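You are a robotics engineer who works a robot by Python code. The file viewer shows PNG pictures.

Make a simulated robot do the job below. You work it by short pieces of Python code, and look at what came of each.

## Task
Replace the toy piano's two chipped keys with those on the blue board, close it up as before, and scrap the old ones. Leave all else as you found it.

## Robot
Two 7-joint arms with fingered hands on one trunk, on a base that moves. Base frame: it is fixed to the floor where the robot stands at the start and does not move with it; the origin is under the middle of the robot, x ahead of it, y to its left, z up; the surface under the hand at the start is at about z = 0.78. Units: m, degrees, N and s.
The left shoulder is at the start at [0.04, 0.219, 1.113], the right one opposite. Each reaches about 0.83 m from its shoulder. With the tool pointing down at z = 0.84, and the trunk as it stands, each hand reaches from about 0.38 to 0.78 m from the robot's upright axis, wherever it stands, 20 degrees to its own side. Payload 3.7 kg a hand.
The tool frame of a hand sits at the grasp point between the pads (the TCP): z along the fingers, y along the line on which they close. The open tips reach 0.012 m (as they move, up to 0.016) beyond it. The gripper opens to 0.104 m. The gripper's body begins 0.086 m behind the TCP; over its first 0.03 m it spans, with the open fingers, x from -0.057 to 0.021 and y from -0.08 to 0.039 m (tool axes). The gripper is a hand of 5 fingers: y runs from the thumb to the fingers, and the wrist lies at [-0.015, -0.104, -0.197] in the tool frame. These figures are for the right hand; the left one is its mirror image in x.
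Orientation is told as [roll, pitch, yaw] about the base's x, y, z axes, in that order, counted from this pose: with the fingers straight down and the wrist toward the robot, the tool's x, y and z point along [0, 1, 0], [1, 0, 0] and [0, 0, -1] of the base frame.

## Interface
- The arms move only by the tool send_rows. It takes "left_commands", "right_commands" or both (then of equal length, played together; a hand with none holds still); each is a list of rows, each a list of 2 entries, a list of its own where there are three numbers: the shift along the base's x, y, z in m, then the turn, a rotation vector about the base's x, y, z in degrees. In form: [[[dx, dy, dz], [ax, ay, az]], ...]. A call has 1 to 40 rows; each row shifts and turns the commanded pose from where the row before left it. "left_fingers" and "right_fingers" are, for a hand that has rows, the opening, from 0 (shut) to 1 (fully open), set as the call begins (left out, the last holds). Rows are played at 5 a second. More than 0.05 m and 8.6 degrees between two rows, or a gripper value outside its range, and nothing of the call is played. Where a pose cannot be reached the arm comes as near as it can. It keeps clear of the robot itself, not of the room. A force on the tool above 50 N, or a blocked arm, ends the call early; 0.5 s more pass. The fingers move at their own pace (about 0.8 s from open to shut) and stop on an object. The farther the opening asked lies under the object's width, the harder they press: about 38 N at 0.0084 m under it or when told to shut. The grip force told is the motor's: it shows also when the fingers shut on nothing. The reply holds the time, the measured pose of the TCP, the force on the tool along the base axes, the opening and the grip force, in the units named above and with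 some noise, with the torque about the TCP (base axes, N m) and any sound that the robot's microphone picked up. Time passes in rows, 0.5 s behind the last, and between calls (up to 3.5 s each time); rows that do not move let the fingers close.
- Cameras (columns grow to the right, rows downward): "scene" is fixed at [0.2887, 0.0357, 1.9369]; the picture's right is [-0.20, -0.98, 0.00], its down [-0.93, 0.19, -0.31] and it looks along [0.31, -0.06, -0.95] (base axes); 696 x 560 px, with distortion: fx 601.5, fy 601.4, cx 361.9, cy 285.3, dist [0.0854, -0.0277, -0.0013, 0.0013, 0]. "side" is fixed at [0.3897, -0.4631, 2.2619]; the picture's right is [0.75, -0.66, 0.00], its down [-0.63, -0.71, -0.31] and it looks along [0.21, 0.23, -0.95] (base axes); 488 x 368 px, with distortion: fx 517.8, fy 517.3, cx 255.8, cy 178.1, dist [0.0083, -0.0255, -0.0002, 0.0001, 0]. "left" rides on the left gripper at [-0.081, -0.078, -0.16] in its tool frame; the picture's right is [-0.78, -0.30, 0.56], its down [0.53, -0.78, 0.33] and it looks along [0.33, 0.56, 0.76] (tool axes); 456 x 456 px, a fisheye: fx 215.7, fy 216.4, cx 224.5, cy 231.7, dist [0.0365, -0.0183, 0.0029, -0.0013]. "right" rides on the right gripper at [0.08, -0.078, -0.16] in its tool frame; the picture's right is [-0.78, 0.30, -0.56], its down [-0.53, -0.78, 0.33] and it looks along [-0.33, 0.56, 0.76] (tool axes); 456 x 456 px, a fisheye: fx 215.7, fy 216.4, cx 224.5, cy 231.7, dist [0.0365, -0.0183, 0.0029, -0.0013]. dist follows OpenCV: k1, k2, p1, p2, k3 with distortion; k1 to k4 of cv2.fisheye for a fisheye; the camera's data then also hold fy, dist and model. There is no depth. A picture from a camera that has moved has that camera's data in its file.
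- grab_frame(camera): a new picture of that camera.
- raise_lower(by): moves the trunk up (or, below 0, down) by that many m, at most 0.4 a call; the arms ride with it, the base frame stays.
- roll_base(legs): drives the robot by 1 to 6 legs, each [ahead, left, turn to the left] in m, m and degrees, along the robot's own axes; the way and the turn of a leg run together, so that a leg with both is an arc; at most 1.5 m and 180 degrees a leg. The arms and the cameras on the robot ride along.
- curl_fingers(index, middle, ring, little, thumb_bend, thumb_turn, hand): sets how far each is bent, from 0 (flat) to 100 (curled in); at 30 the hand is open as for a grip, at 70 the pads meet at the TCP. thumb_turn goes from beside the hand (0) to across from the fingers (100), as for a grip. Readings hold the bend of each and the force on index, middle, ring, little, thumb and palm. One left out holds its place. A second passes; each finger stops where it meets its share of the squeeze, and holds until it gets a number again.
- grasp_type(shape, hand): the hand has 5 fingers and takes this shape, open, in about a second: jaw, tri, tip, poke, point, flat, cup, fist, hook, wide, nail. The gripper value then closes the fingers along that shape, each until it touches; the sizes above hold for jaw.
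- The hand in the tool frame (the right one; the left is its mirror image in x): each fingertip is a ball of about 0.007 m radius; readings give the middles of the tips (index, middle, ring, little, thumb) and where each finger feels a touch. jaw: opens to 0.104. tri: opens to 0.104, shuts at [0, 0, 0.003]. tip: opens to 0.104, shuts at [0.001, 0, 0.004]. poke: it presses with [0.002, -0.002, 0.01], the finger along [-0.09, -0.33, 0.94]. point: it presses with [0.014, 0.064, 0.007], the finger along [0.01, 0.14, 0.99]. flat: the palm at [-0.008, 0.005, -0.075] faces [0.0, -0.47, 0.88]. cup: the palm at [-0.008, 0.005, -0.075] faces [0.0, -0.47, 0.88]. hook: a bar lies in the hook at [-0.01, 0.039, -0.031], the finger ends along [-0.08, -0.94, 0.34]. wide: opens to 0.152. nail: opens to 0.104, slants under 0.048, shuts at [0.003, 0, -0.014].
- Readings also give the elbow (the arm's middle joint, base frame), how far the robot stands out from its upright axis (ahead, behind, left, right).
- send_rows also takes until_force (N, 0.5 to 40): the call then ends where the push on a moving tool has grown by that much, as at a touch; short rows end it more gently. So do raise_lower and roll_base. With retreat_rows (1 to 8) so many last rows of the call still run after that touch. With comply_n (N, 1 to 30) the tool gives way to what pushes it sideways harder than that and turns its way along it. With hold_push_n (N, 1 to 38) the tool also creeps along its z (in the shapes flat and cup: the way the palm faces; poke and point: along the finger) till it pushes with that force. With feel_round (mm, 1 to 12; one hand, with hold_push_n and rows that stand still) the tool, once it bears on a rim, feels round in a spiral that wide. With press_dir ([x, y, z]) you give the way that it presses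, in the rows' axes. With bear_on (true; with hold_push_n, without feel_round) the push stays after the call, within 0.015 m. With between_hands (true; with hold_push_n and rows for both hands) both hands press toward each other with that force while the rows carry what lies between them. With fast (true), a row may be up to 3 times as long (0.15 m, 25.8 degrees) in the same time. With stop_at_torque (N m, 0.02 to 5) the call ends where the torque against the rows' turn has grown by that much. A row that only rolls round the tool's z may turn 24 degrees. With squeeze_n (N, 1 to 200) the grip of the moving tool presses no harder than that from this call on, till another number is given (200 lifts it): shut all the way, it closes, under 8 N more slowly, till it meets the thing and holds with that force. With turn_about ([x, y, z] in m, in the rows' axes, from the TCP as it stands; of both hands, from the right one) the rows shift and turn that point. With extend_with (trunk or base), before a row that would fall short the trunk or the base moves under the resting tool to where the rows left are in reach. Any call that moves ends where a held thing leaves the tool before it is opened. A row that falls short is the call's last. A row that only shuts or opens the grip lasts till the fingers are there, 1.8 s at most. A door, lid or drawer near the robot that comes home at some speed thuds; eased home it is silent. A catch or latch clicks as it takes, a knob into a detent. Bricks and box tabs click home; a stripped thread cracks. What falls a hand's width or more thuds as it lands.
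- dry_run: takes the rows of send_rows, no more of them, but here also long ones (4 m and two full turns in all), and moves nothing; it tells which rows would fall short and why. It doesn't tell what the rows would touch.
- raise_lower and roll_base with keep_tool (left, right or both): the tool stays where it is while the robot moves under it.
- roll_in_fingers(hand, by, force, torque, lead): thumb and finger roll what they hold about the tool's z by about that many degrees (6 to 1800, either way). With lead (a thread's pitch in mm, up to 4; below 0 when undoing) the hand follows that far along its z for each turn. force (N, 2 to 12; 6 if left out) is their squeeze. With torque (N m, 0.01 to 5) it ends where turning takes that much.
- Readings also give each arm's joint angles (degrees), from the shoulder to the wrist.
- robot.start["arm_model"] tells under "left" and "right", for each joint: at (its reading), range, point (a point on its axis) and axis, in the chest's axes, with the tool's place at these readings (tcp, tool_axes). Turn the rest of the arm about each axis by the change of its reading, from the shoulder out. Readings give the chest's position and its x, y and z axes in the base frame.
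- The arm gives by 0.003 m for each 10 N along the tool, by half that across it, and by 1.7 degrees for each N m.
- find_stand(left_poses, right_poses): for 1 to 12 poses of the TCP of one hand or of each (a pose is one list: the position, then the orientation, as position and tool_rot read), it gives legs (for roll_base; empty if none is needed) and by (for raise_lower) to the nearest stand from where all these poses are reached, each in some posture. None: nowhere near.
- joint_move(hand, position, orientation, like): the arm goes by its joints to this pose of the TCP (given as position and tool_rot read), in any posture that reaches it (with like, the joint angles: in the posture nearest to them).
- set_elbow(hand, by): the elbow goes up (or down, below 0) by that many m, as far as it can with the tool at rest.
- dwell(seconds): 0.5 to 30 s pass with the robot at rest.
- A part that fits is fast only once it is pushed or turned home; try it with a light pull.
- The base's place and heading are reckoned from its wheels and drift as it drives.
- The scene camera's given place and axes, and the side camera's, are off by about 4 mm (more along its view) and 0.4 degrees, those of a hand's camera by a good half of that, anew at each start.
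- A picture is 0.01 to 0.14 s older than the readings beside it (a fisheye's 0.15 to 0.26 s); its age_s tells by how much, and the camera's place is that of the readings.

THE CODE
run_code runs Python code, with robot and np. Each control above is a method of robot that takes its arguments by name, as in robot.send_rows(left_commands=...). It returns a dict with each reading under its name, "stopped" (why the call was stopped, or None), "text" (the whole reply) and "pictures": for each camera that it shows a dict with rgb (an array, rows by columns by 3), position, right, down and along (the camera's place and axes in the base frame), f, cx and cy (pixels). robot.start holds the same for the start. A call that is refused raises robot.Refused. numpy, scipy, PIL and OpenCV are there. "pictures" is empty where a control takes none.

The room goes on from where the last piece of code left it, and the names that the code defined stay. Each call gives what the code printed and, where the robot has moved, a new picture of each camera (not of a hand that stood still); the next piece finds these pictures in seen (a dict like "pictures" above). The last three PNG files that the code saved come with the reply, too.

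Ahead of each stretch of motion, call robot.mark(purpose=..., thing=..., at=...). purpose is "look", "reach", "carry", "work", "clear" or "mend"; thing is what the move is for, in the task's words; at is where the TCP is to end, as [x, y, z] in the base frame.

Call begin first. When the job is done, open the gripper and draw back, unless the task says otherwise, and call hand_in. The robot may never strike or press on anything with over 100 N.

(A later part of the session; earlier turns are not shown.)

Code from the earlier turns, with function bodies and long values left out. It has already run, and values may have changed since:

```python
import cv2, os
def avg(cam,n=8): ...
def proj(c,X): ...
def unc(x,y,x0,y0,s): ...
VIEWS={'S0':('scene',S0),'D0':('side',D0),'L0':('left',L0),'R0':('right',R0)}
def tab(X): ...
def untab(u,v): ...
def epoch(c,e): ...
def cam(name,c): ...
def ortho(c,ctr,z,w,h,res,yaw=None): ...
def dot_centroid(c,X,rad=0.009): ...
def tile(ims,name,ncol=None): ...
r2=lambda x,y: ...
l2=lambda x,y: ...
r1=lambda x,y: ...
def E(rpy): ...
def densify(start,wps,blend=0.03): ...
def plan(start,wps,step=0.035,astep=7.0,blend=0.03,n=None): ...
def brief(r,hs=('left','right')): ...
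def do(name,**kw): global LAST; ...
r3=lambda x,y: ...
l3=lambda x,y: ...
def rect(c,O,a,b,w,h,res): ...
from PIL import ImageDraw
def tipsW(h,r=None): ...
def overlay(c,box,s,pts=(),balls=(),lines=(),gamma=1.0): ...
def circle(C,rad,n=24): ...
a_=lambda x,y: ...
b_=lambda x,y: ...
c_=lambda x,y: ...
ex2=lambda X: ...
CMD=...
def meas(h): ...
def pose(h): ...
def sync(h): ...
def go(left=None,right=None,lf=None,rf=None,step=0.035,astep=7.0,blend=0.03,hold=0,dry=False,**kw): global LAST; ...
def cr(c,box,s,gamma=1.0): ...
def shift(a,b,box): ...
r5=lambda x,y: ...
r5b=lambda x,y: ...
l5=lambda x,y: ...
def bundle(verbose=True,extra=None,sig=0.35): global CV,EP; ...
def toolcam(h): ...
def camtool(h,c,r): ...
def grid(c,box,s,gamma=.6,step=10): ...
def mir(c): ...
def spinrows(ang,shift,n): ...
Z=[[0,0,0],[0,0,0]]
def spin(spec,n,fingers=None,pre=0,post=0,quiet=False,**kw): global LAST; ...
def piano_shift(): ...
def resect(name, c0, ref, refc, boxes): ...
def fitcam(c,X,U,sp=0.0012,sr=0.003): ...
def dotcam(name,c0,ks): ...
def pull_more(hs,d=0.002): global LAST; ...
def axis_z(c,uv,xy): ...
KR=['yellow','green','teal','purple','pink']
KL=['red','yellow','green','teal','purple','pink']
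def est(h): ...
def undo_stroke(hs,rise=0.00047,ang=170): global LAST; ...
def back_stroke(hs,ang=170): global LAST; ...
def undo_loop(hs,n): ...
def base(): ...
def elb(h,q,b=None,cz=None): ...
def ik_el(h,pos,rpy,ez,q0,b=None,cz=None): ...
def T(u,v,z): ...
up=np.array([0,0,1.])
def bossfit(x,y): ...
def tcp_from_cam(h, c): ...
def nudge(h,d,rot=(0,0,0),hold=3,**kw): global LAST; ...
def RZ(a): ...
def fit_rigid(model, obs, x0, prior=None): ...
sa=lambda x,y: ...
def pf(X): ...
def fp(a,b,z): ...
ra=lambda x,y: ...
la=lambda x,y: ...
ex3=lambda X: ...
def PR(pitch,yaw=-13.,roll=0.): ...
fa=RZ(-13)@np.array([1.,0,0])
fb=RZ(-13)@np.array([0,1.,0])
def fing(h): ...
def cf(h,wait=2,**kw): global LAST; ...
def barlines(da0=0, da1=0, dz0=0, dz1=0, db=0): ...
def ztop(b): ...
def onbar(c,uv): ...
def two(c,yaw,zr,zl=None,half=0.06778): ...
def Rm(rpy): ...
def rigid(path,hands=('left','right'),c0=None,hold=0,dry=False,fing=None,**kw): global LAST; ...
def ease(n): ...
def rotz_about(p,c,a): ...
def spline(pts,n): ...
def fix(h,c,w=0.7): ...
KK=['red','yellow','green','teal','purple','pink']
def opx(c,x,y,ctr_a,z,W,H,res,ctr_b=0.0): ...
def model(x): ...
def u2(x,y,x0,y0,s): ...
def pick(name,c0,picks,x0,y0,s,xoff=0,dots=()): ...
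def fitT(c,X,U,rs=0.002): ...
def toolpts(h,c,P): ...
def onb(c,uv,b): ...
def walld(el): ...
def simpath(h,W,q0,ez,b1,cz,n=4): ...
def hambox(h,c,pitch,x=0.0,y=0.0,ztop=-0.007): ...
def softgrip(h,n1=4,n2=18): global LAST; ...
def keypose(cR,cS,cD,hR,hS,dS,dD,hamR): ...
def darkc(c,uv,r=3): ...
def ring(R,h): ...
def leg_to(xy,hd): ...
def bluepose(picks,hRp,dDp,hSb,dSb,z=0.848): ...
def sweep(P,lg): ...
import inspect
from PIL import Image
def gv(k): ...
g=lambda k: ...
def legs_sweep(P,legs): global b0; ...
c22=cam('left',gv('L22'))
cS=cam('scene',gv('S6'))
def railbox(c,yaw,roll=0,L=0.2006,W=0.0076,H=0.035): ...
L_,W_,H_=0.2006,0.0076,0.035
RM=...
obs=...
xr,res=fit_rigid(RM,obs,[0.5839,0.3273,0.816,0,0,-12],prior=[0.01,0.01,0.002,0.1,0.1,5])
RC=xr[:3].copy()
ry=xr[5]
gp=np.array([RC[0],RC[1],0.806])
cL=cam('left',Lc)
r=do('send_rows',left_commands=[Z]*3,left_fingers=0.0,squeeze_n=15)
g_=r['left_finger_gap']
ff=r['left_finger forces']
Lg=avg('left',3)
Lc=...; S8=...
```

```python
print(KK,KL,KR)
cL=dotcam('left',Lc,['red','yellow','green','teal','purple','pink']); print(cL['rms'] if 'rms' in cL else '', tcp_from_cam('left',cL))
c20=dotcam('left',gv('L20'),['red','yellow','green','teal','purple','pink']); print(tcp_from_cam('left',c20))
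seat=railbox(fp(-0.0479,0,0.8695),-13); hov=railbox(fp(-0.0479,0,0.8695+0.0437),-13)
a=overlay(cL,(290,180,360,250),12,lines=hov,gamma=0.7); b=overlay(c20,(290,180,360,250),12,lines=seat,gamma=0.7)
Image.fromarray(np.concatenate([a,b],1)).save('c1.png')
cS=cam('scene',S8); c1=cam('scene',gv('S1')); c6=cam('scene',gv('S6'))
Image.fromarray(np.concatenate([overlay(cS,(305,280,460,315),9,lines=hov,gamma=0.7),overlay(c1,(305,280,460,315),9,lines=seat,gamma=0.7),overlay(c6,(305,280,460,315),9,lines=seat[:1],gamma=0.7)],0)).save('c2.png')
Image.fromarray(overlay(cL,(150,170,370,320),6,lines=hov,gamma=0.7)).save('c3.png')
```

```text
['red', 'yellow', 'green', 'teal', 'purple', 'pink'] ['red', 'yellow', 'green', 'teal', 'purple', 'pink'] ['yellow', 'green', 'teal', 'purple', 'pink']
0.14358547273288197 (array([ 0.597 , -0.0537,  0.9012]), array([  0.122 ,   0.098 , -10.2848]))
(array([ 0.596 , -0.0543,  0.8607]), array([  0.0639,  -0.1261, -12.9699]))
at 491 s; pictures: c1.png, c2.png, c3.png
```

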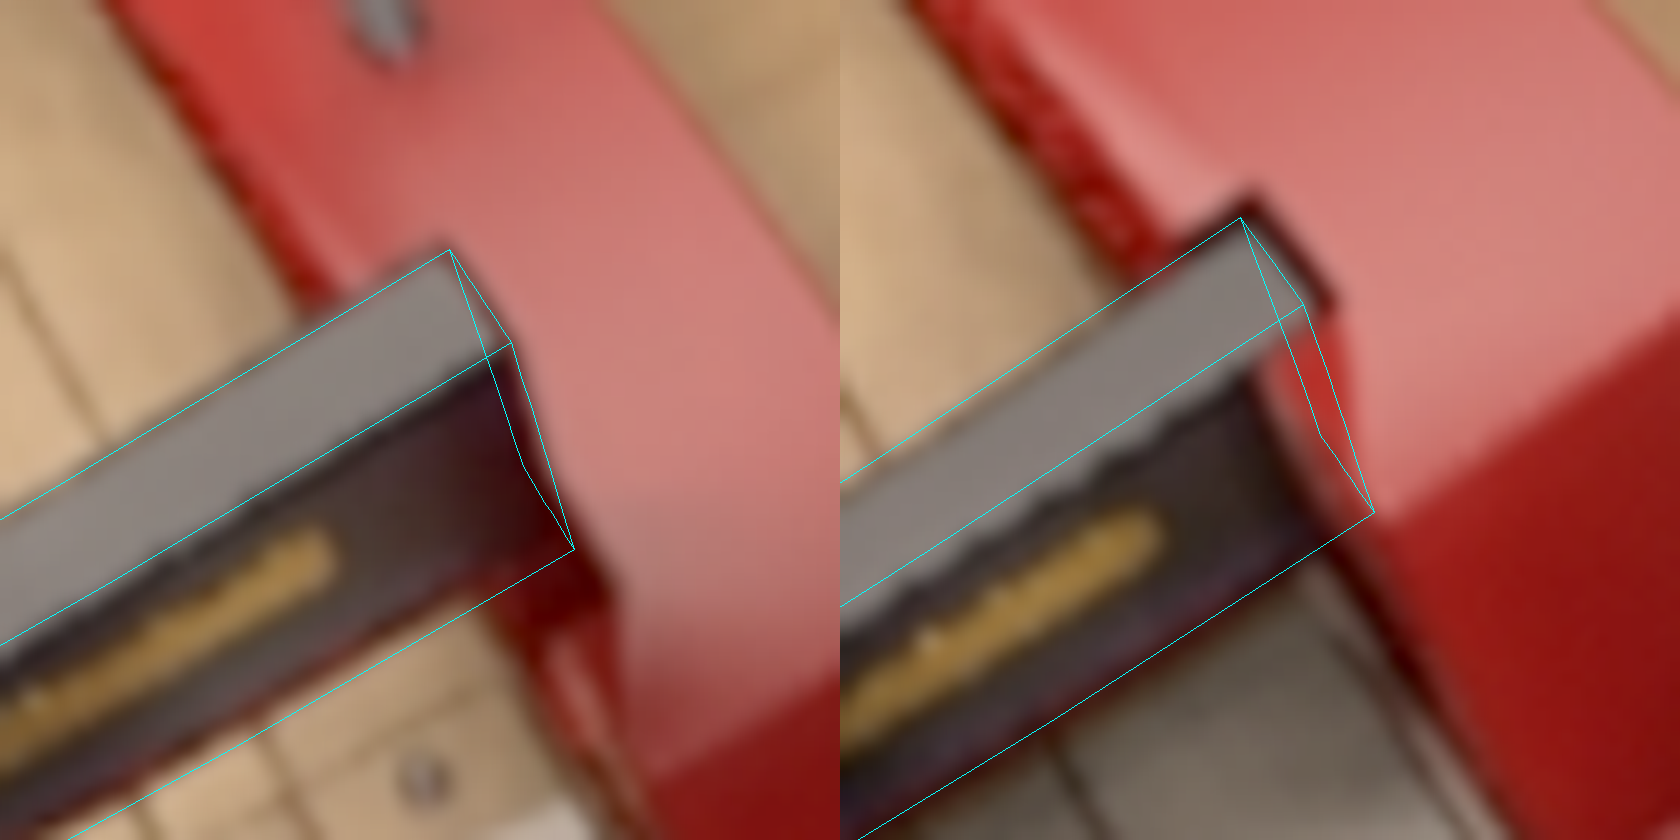

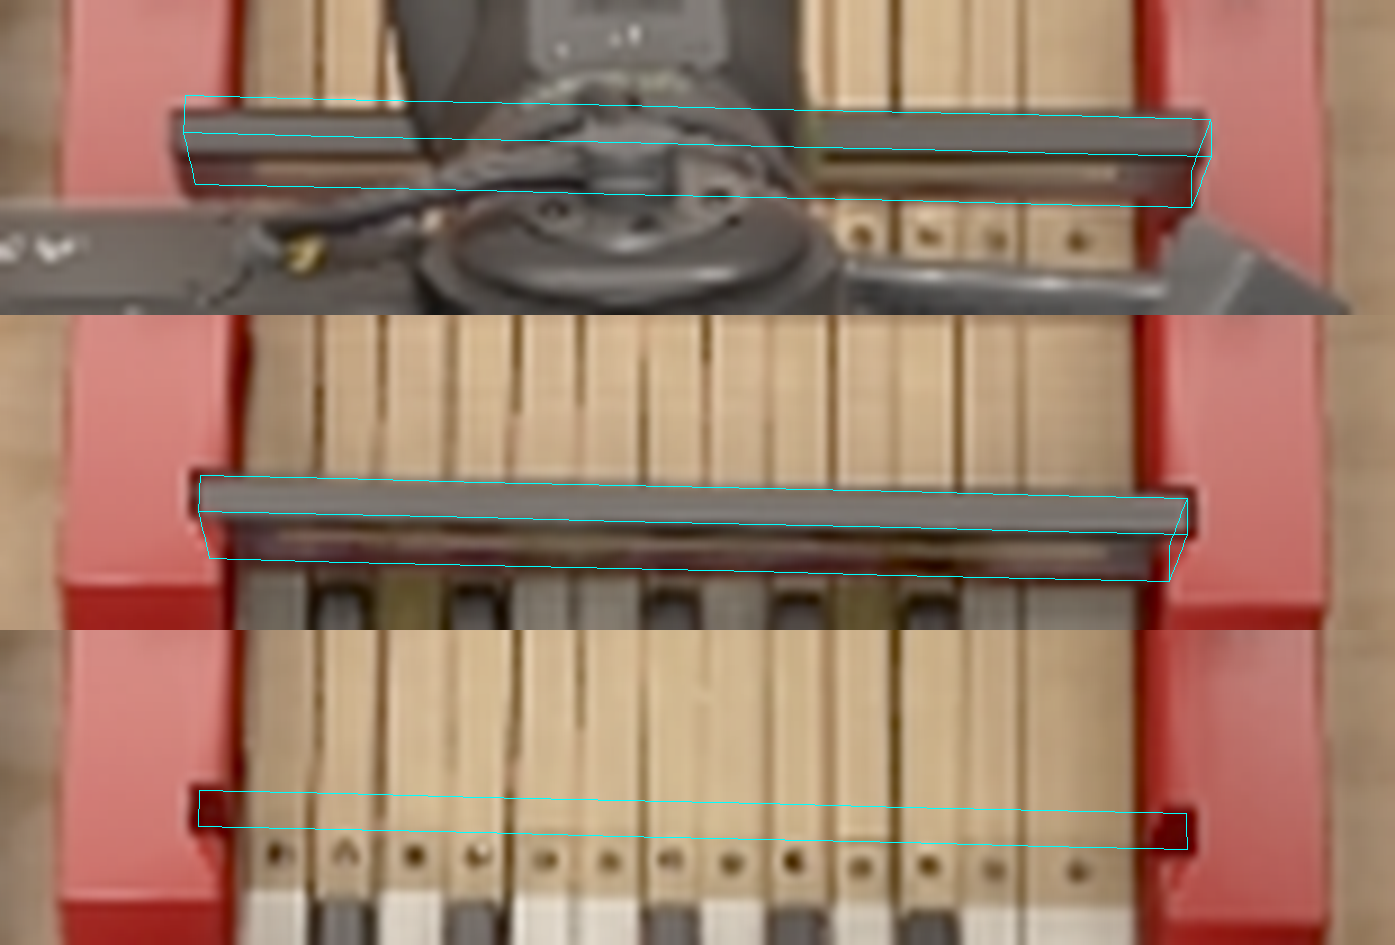

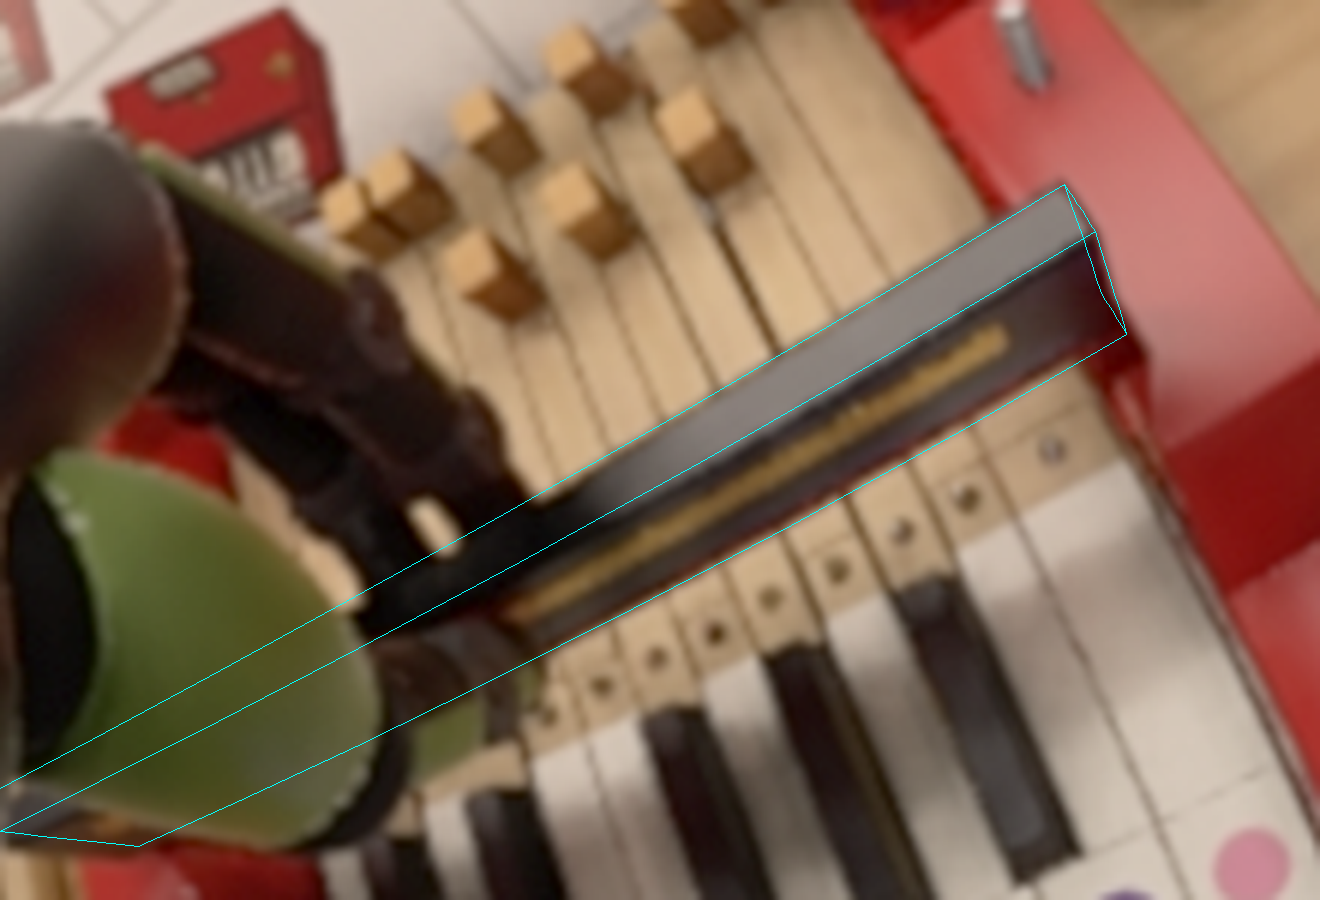

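```python
def prof(c,x,bs,half=0.006):
    # picture across the rail: unfold top face and front face; x = pose (top centre, rpy)
    R=E(x[3:]).as_matrix(); s=np.arange(-0.012,0.062,0.0002); out=[]
    for b in bs:
        bb=np.linspace(b-half,b+half,13); 
        P=np.array([[[W_/2-si,bi,0] if si<W_ else [-W_/2,bi,-(si-W_)] for si in s] for bi in bb])
        uv=proj(c,(P.reshape(-1,3)@R.T+x[:3])).reshape(13,-1,2).astype(np.float32)
        out.append(cv2.remap(c['rgb'].astype(np.float32),uv[...,0],uv[...,1],cv2.INTER_CUBIC).mean(0))
    return s,np.array(out)
def plotprof(items,name):
    Wd,Hh=1110,170; im=Image.new('RGB',(Wd,Hh*len(items)),'white'); d=ImageDraw.Draw(im)
    for k,(lab,s,p) in enumerate(items):
        for t in np.arange(-0.01,0.062,0.005):
            x=(t-s[0])/0.0002*3; d.line([x,k*Hh,x,k*Hh+Hh],fill=(210,210,210)); d.text((x+2,k*Hh),str(round(t*1e3)),fill='black')
        for t in (0,W_,W_+H_):
            x=(t-s[0])/0.0002*3; d.line([x,k*Hh,x,k*Hh+Hh],fill=(0,200,200))
        for ch,col in enumerate(('red','green','blue')): d.line([(i*3,k*Hh+Hh-1-v*(Hh-10)/220) for i,v in enumerate(p[:,ch])],fill=col)
        d.text((4,k*Hh+14),lab,fill='black')
    im.save(name)
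xh=np.r_[fp(-0.0479,0,0.9132),0,0,-13]; xs=np.r_[fp(-0.0479,0,0.8695),0,0,-13]
it=[]
for lab,c,x,bs in(('scene hov',cS,xh,(0.072,-0.072)),('scene seat',c1,xs,(0.072,-0.072))):
    s,p=prof(c,x,bs); it+=[(lab+str(b),s,q) for b,q in zip(bs,p)]
plotprof(it,'c1.png')
it=[]
c53=cam('left',gv('L53')); 
for lab,c,x,bs in(('hand hov',cL,xh,(-0.035,-0.072)),('hand seat',c20,xs,(-0.035,-0.072)),('hand table',c22,xr,(-0.035,-0.072))):
    s,p=prof(c,x,bs); it+=[(lab+str(b),s,q) for b,q in zip(bs,p)]
plotprof(it,'c2.png')
```

```text
at 491 s; pictures: c1.png, c2.png
```

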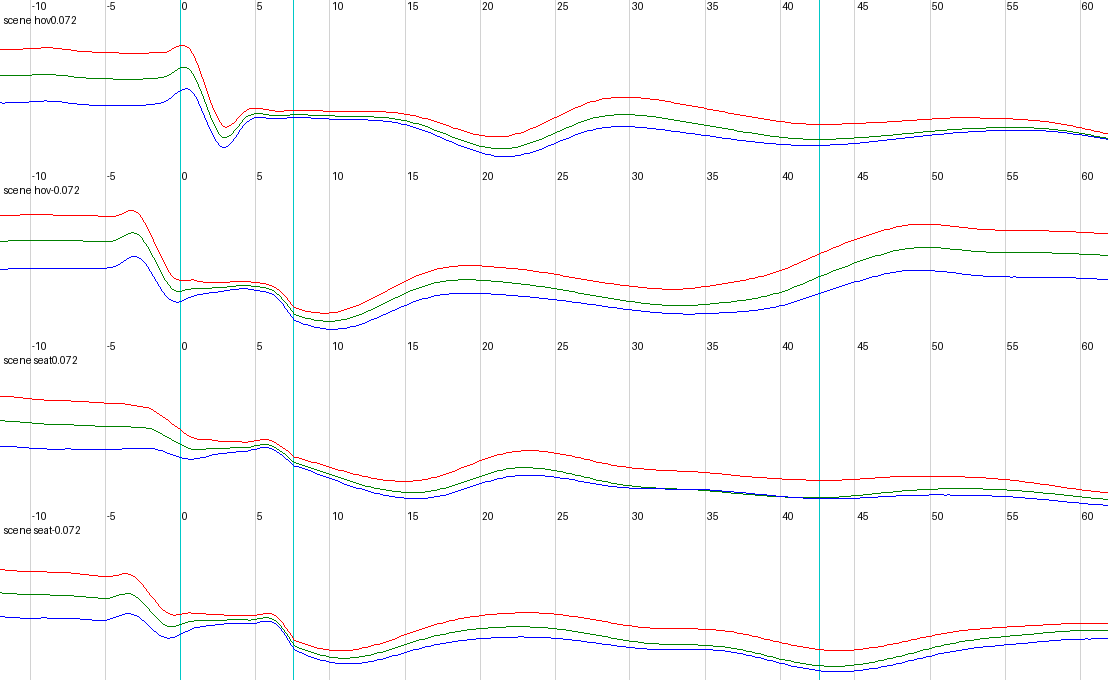

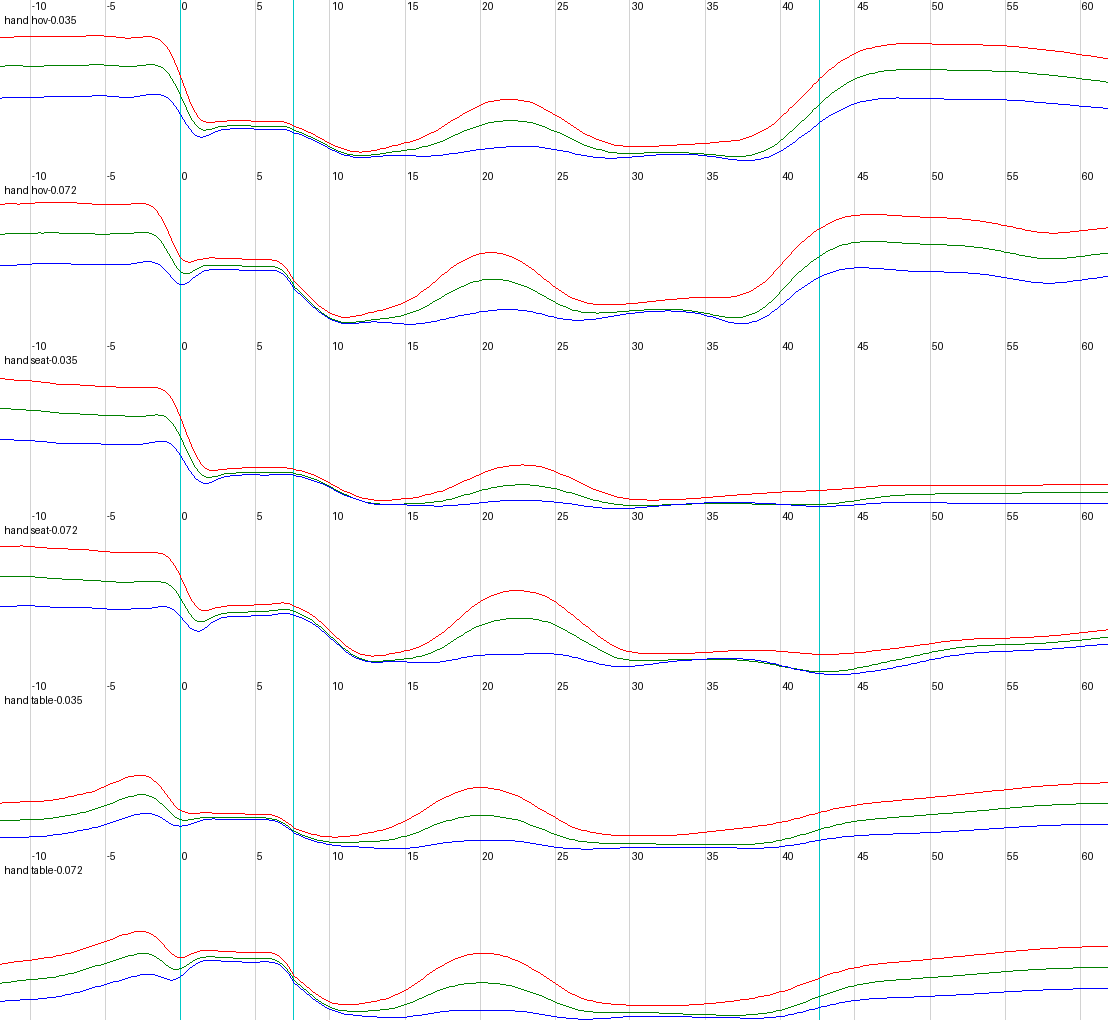

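```python
p=CMD['left'][0]+0.0006*fa-0.0012*fb; o=CMD['left'][1]+[0,0,-1.3]
go(left=[(p+[0,0,-0.003],o),(p+[0,0,-0.015],o)],step=0.003,blend=0.001,hold=3,until_force=2.5)
Lc=avg('left',6); S8=avg('scene',6)
cL=dotcam('left',Lc,KL); print(tcp_from_cam('left',cL)); cS=cam('scene',S8)
zt=CMD['left'][0][2]+0.0102; hov=railbox(fp(-0.0479,0,zt),-13)
Image.fromarray(overlay(cL,(260,170,380,260),10,lines=hov,gamma=0.7)).save('c1.png')
Image.fromarray(np.concatenate([overlay(cS,(305,280,460,315),9,lines=hov,gamma=0.7),overlay(cS,(305,280,460,315),9,gamma=0.7)],0)).save('c2.png')
```

```text
t 493.2 stopped: None
  left [0.595, -0.0561, 0.8874] [0.2, 0.3, -11.8] F [0.4, 0.1, -0.2] T [-0.01, -0.03, 0.03] gap 0.0057 grip 14.8 ff [8.0, 6.0, 0.1, 0.0, 13.6, 0.0]
    q [77.4, 32.3, -83.2, 122.0, 43.9, -96.0, 88.5] elbow(tab) [0.477 0.383 1.061] chest z 1.118
  >> left_mean force: [0.17, 0.09, -0.05]
  >> left_touch: [[-0.0093, 0.0051, 0.0038], [0.0099, 0.0057, 0.0039], -, -, [-0.0018, -0.0058, 0.0032]]
  >> right_mean force: [0.12, -0.16, -0.28]
  >> left joints allow a turn about the tool's z of: [240.0, -90.0]
    left meas-cmd mm [-0.7 -0.1 -0.6] [0.2 0.3 0.1]
(array([ 0.5962, -0.0545,  0.8867]), array([  0.2577,   0.1088, -11.7035]))
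at 493 s; pictures: scene, left, side, c1.png, c2.png
```

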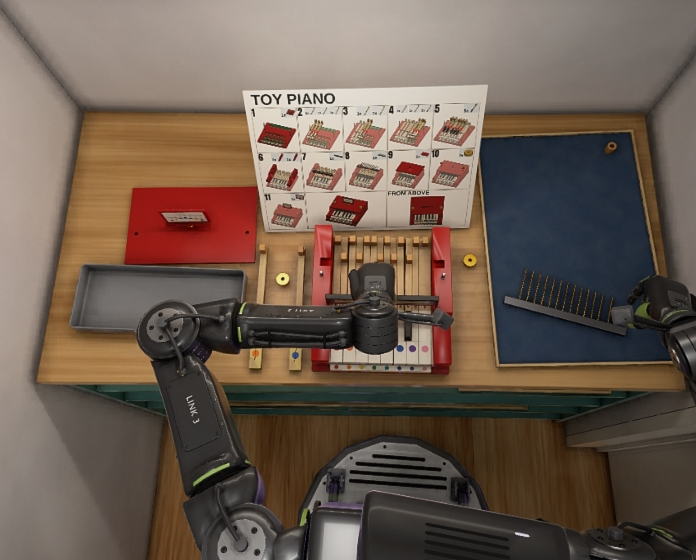

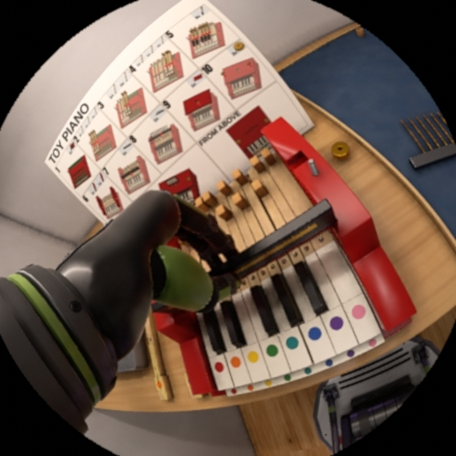

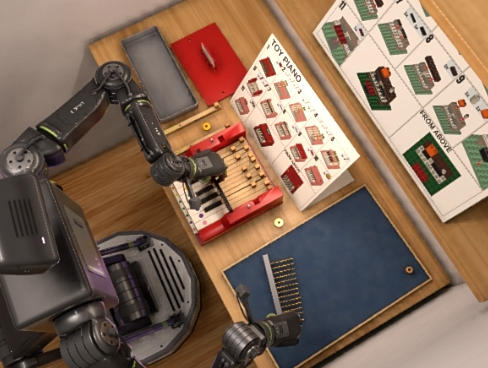

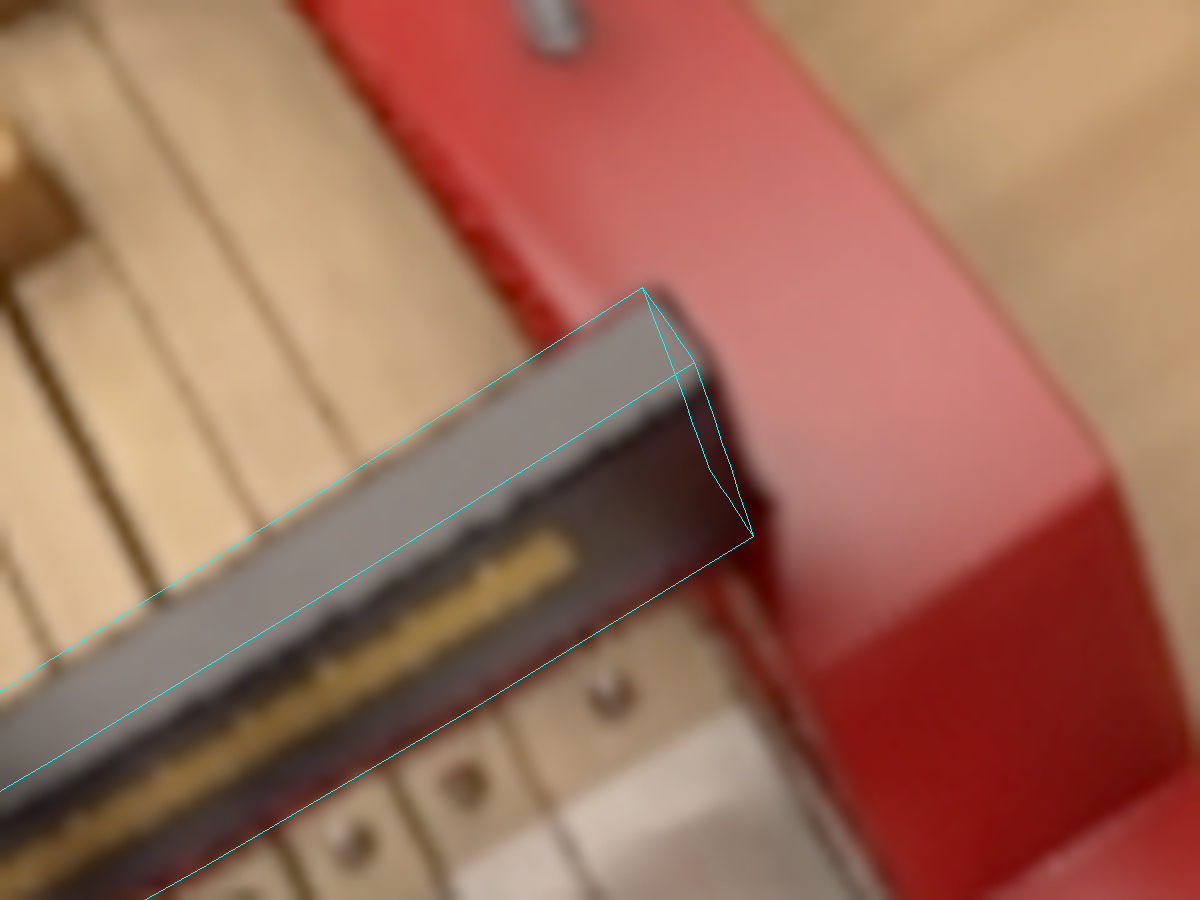

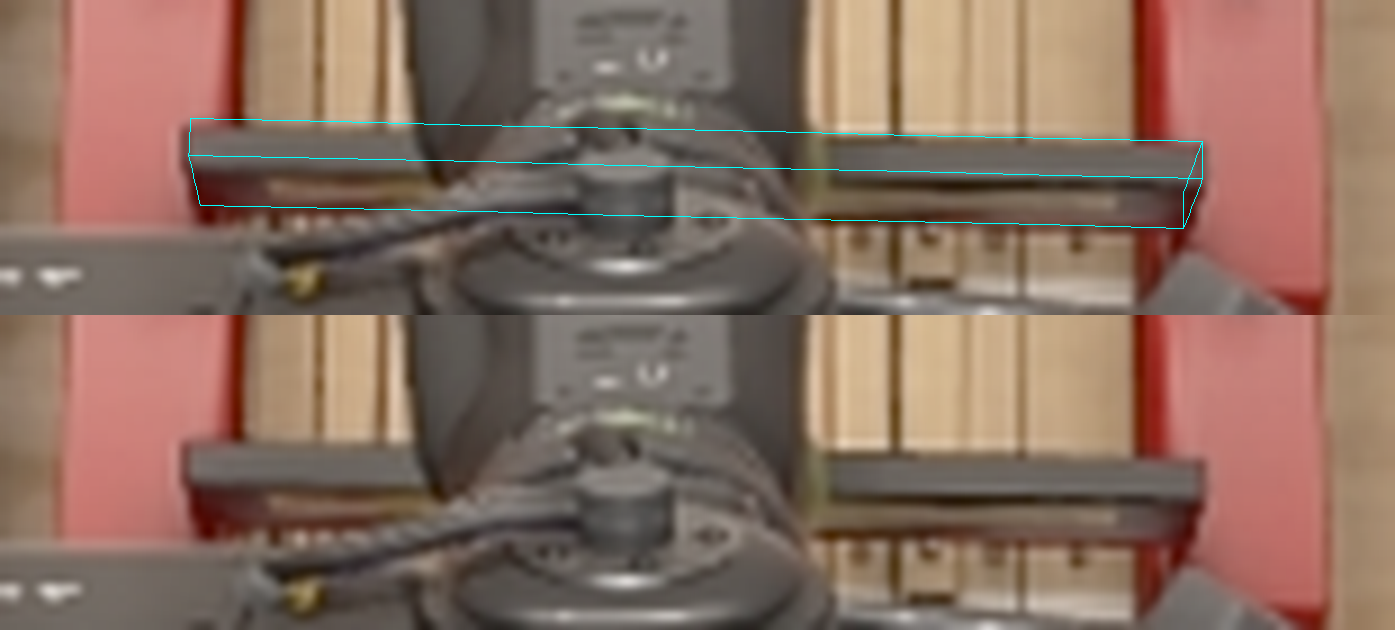

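```python
print(shift(gv('L54'),Lc,(270,205,325,245)))
p=CMD['left'][0].copy(); o=CMD['left'][1]
go(left=[([p[0],p[1],0.856],o)],step=0.004,hold=3,until_force=3)
Lc=avg('left',6); S8=avg('scene',6)
cL=dotcam('left',Lc,KL); print(tcp_from_cam('left',cL)); cS=cam('scene',S8)
a=overlay(cL,(270,170,370,260),8,lines=seat,gamma=0.7); b=overlay(c20,(270,170,370,260),8,lines=seat,gamma=0.7)
Image.fromarray(np.concatenate([a,b],1)).save('c1.png')
Image.fromarray(np.concatenate([overlay(cS,(305,280,460,315),9,lines=seat,gamma=0.7),overlay(c1,(305,280,460,315),9,lines=seat,gamma=0.7)],0)).save('c2.png')
```

```text
(0.965, array([-3.5832,  0.9989], dtype=float32))
t 495.8 stopped: stopped in row 10 (left hand): the force on the tool changed by as much as was asked; the commanded pose now lies on the row's line, as far along as the tool got
  left [0.5961, -0.0561, 0.8582] [0.2, 0.3, -11.8] F [-0.4, -0.8, 0.0] T [-0.03, -0.03, 0.0] gap 0.0057 grip 15.1 ff [8.5, 5.9, 0.1, 0.0, 13.9, 0.0]
    q [74.1, 32.5, -85.4, 121.0, 39.5, -93.7, 89.0] elbow(tab) [0.473 0.379 1.046] chest z 1.118
  >> left_touch: [[-0.01, 0.0039, 0.0047], [0.0101, 0.0055, 0.0026], -, -, [-0.0002, -0.0056, 0.0022]]
  >> left joints allow a turn about the tool's z of: [240.0, -90.0]
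  >> stopped in row 10 (left hand): the force on the tool changed by as much as was asked; the commanded pose now lies on the row's line, as far along as the tool got
    left meas-cmd mm [ 0.4 -0.1 -0. ] [0.2 0.3 0.1]
(array([ 0.5972, -0.0542,  0.858 ]), array([  0.3293,   0.088 , -11.6867]))
at 496 s; pictures: scene, left, side, c1.png, c2.png
```

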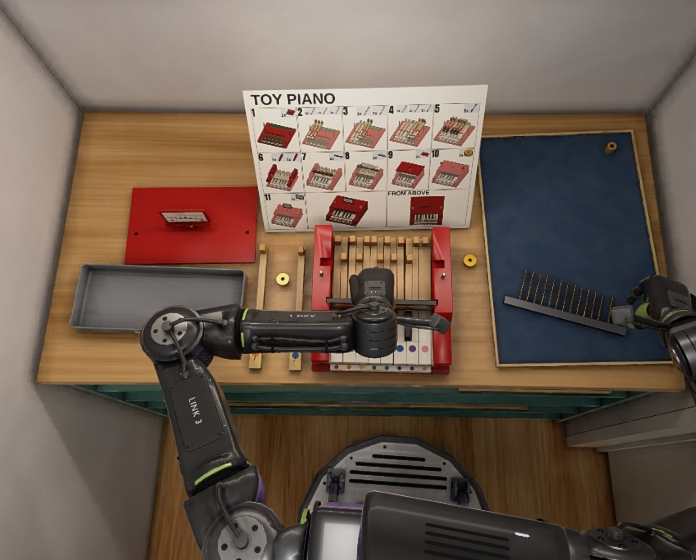

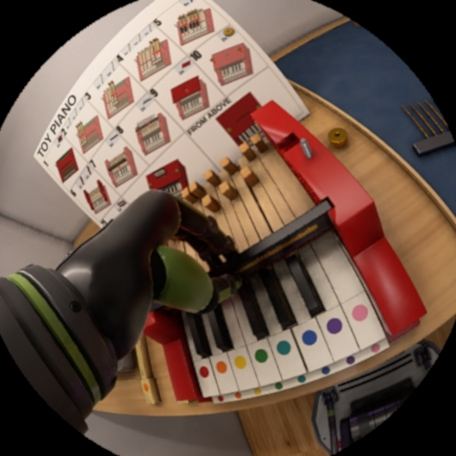

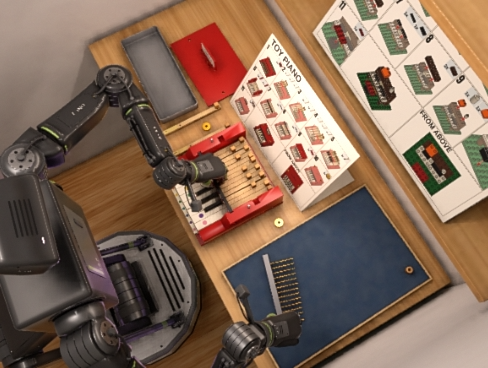

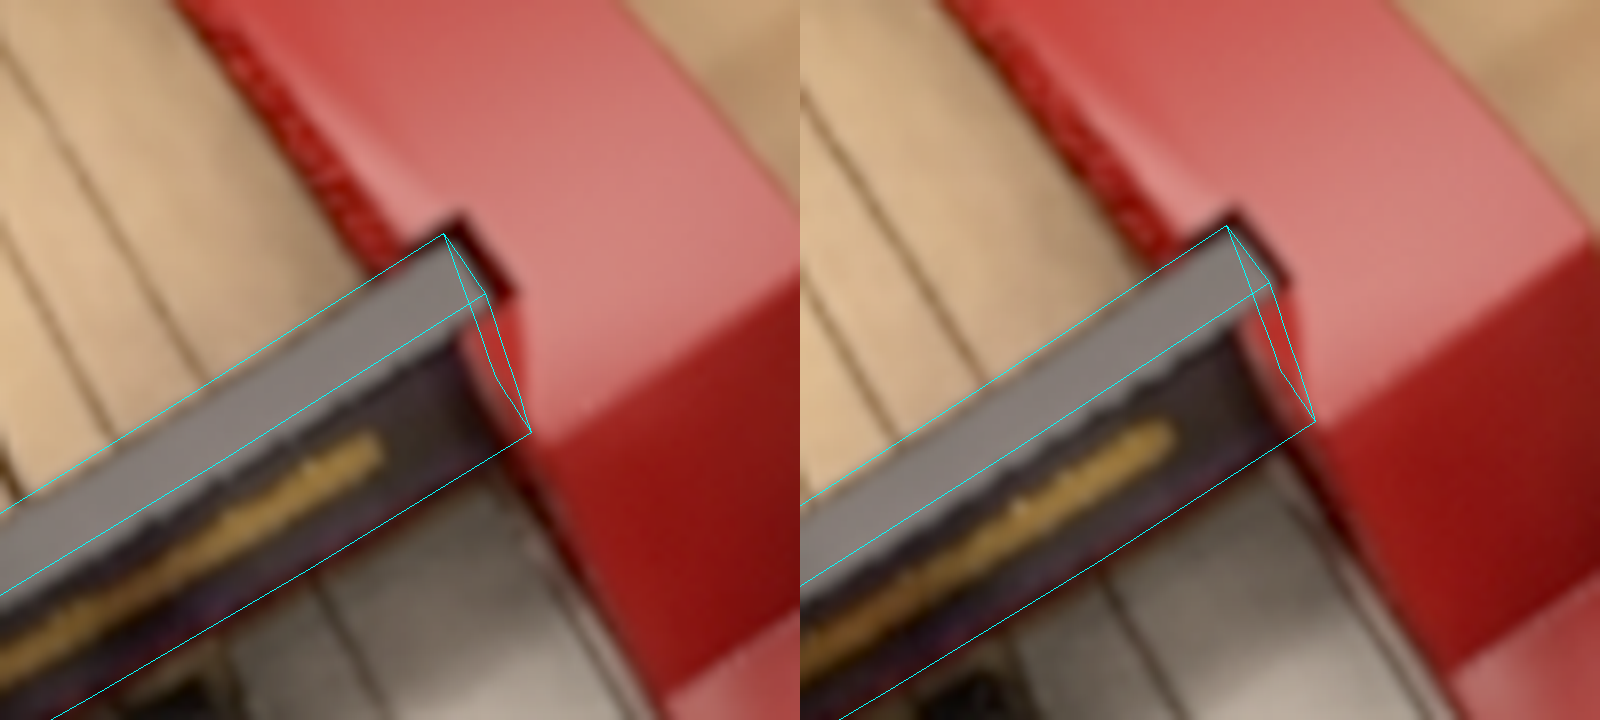

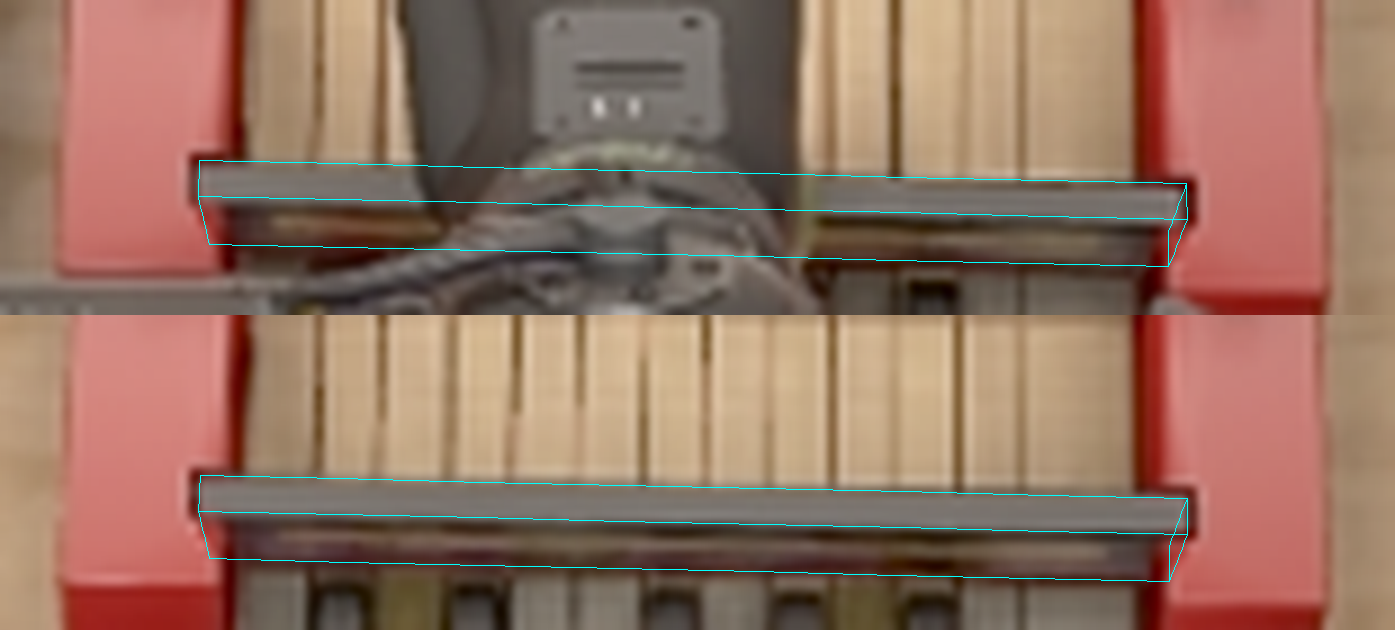

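```python
Rc0=avg('right',6)
im=np.concatenate([np.concatenate([cr(gv('L15'),(130,150,380,340),3,0.7),cr(gv('R15'),(76,150,326,340),3,0.7)],1),np.concatenate([cr(gv('L16'),(130,150,380,340),3,0.7),cr(gv('R16'),(76,150,326,340),3,0.7)],1)],0)
Image.fromarray(im).save('c1.png')
im=np.concatenate([np.concatenate([cr(gv('L14'),(130,150,380,340),3,0.7),cr(gv('R14'),(76,150,326,340),3,0.7)],1),np.concatenate([cr(gv('L13'),(130,150,380,340),3,0.7),cr(gv('R13'),(76,150,326,340),3,0.7)],1)],0)
Image.fromarray(im).save('c2.png')
Image.fromarray(np.concatenate([cr(S8,(490,255,650,350),7,0.7),cr(Rc0,(50,180,250,320),5.6,0.7)],0)).save('c3.png')
for k in('L14','R14','L15','R15','L16','R16'):
    h='left' if k[0]=='L' else 'right'; print(k,tcp_from_cam(h,cam(h,gv(k))))
```

```text
L14 (array([0.6834, 0.0016, 0.8981]), array([-15.0386,  -0.3429, -13.0824]))
R14 (array([ 0.6541, -0.1413,  0.8941]), array([ 14.6983,   0.1401, -12.9243]))
L15 (array([ 0.5474, -0.3431,  0.7826]), array([-17.6778,  -0.3036, -28.6785]))
R15 (array([ 0.4821, -0.4603,  0.7801]), array([ 12.5001,   0.3627, -28.7351]))
L16 (array([ 0.548 , -0.342 ,  0.7819]), array([-17.6329,  -0.2377, -28.7561]))
R16 (array([ 0.4838, -0.4626,  0.7806]), array([ 12.4985,   0.2682, -28.6956]))
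at 496 s; pictures: c1.png, c2.png, c3.png
```

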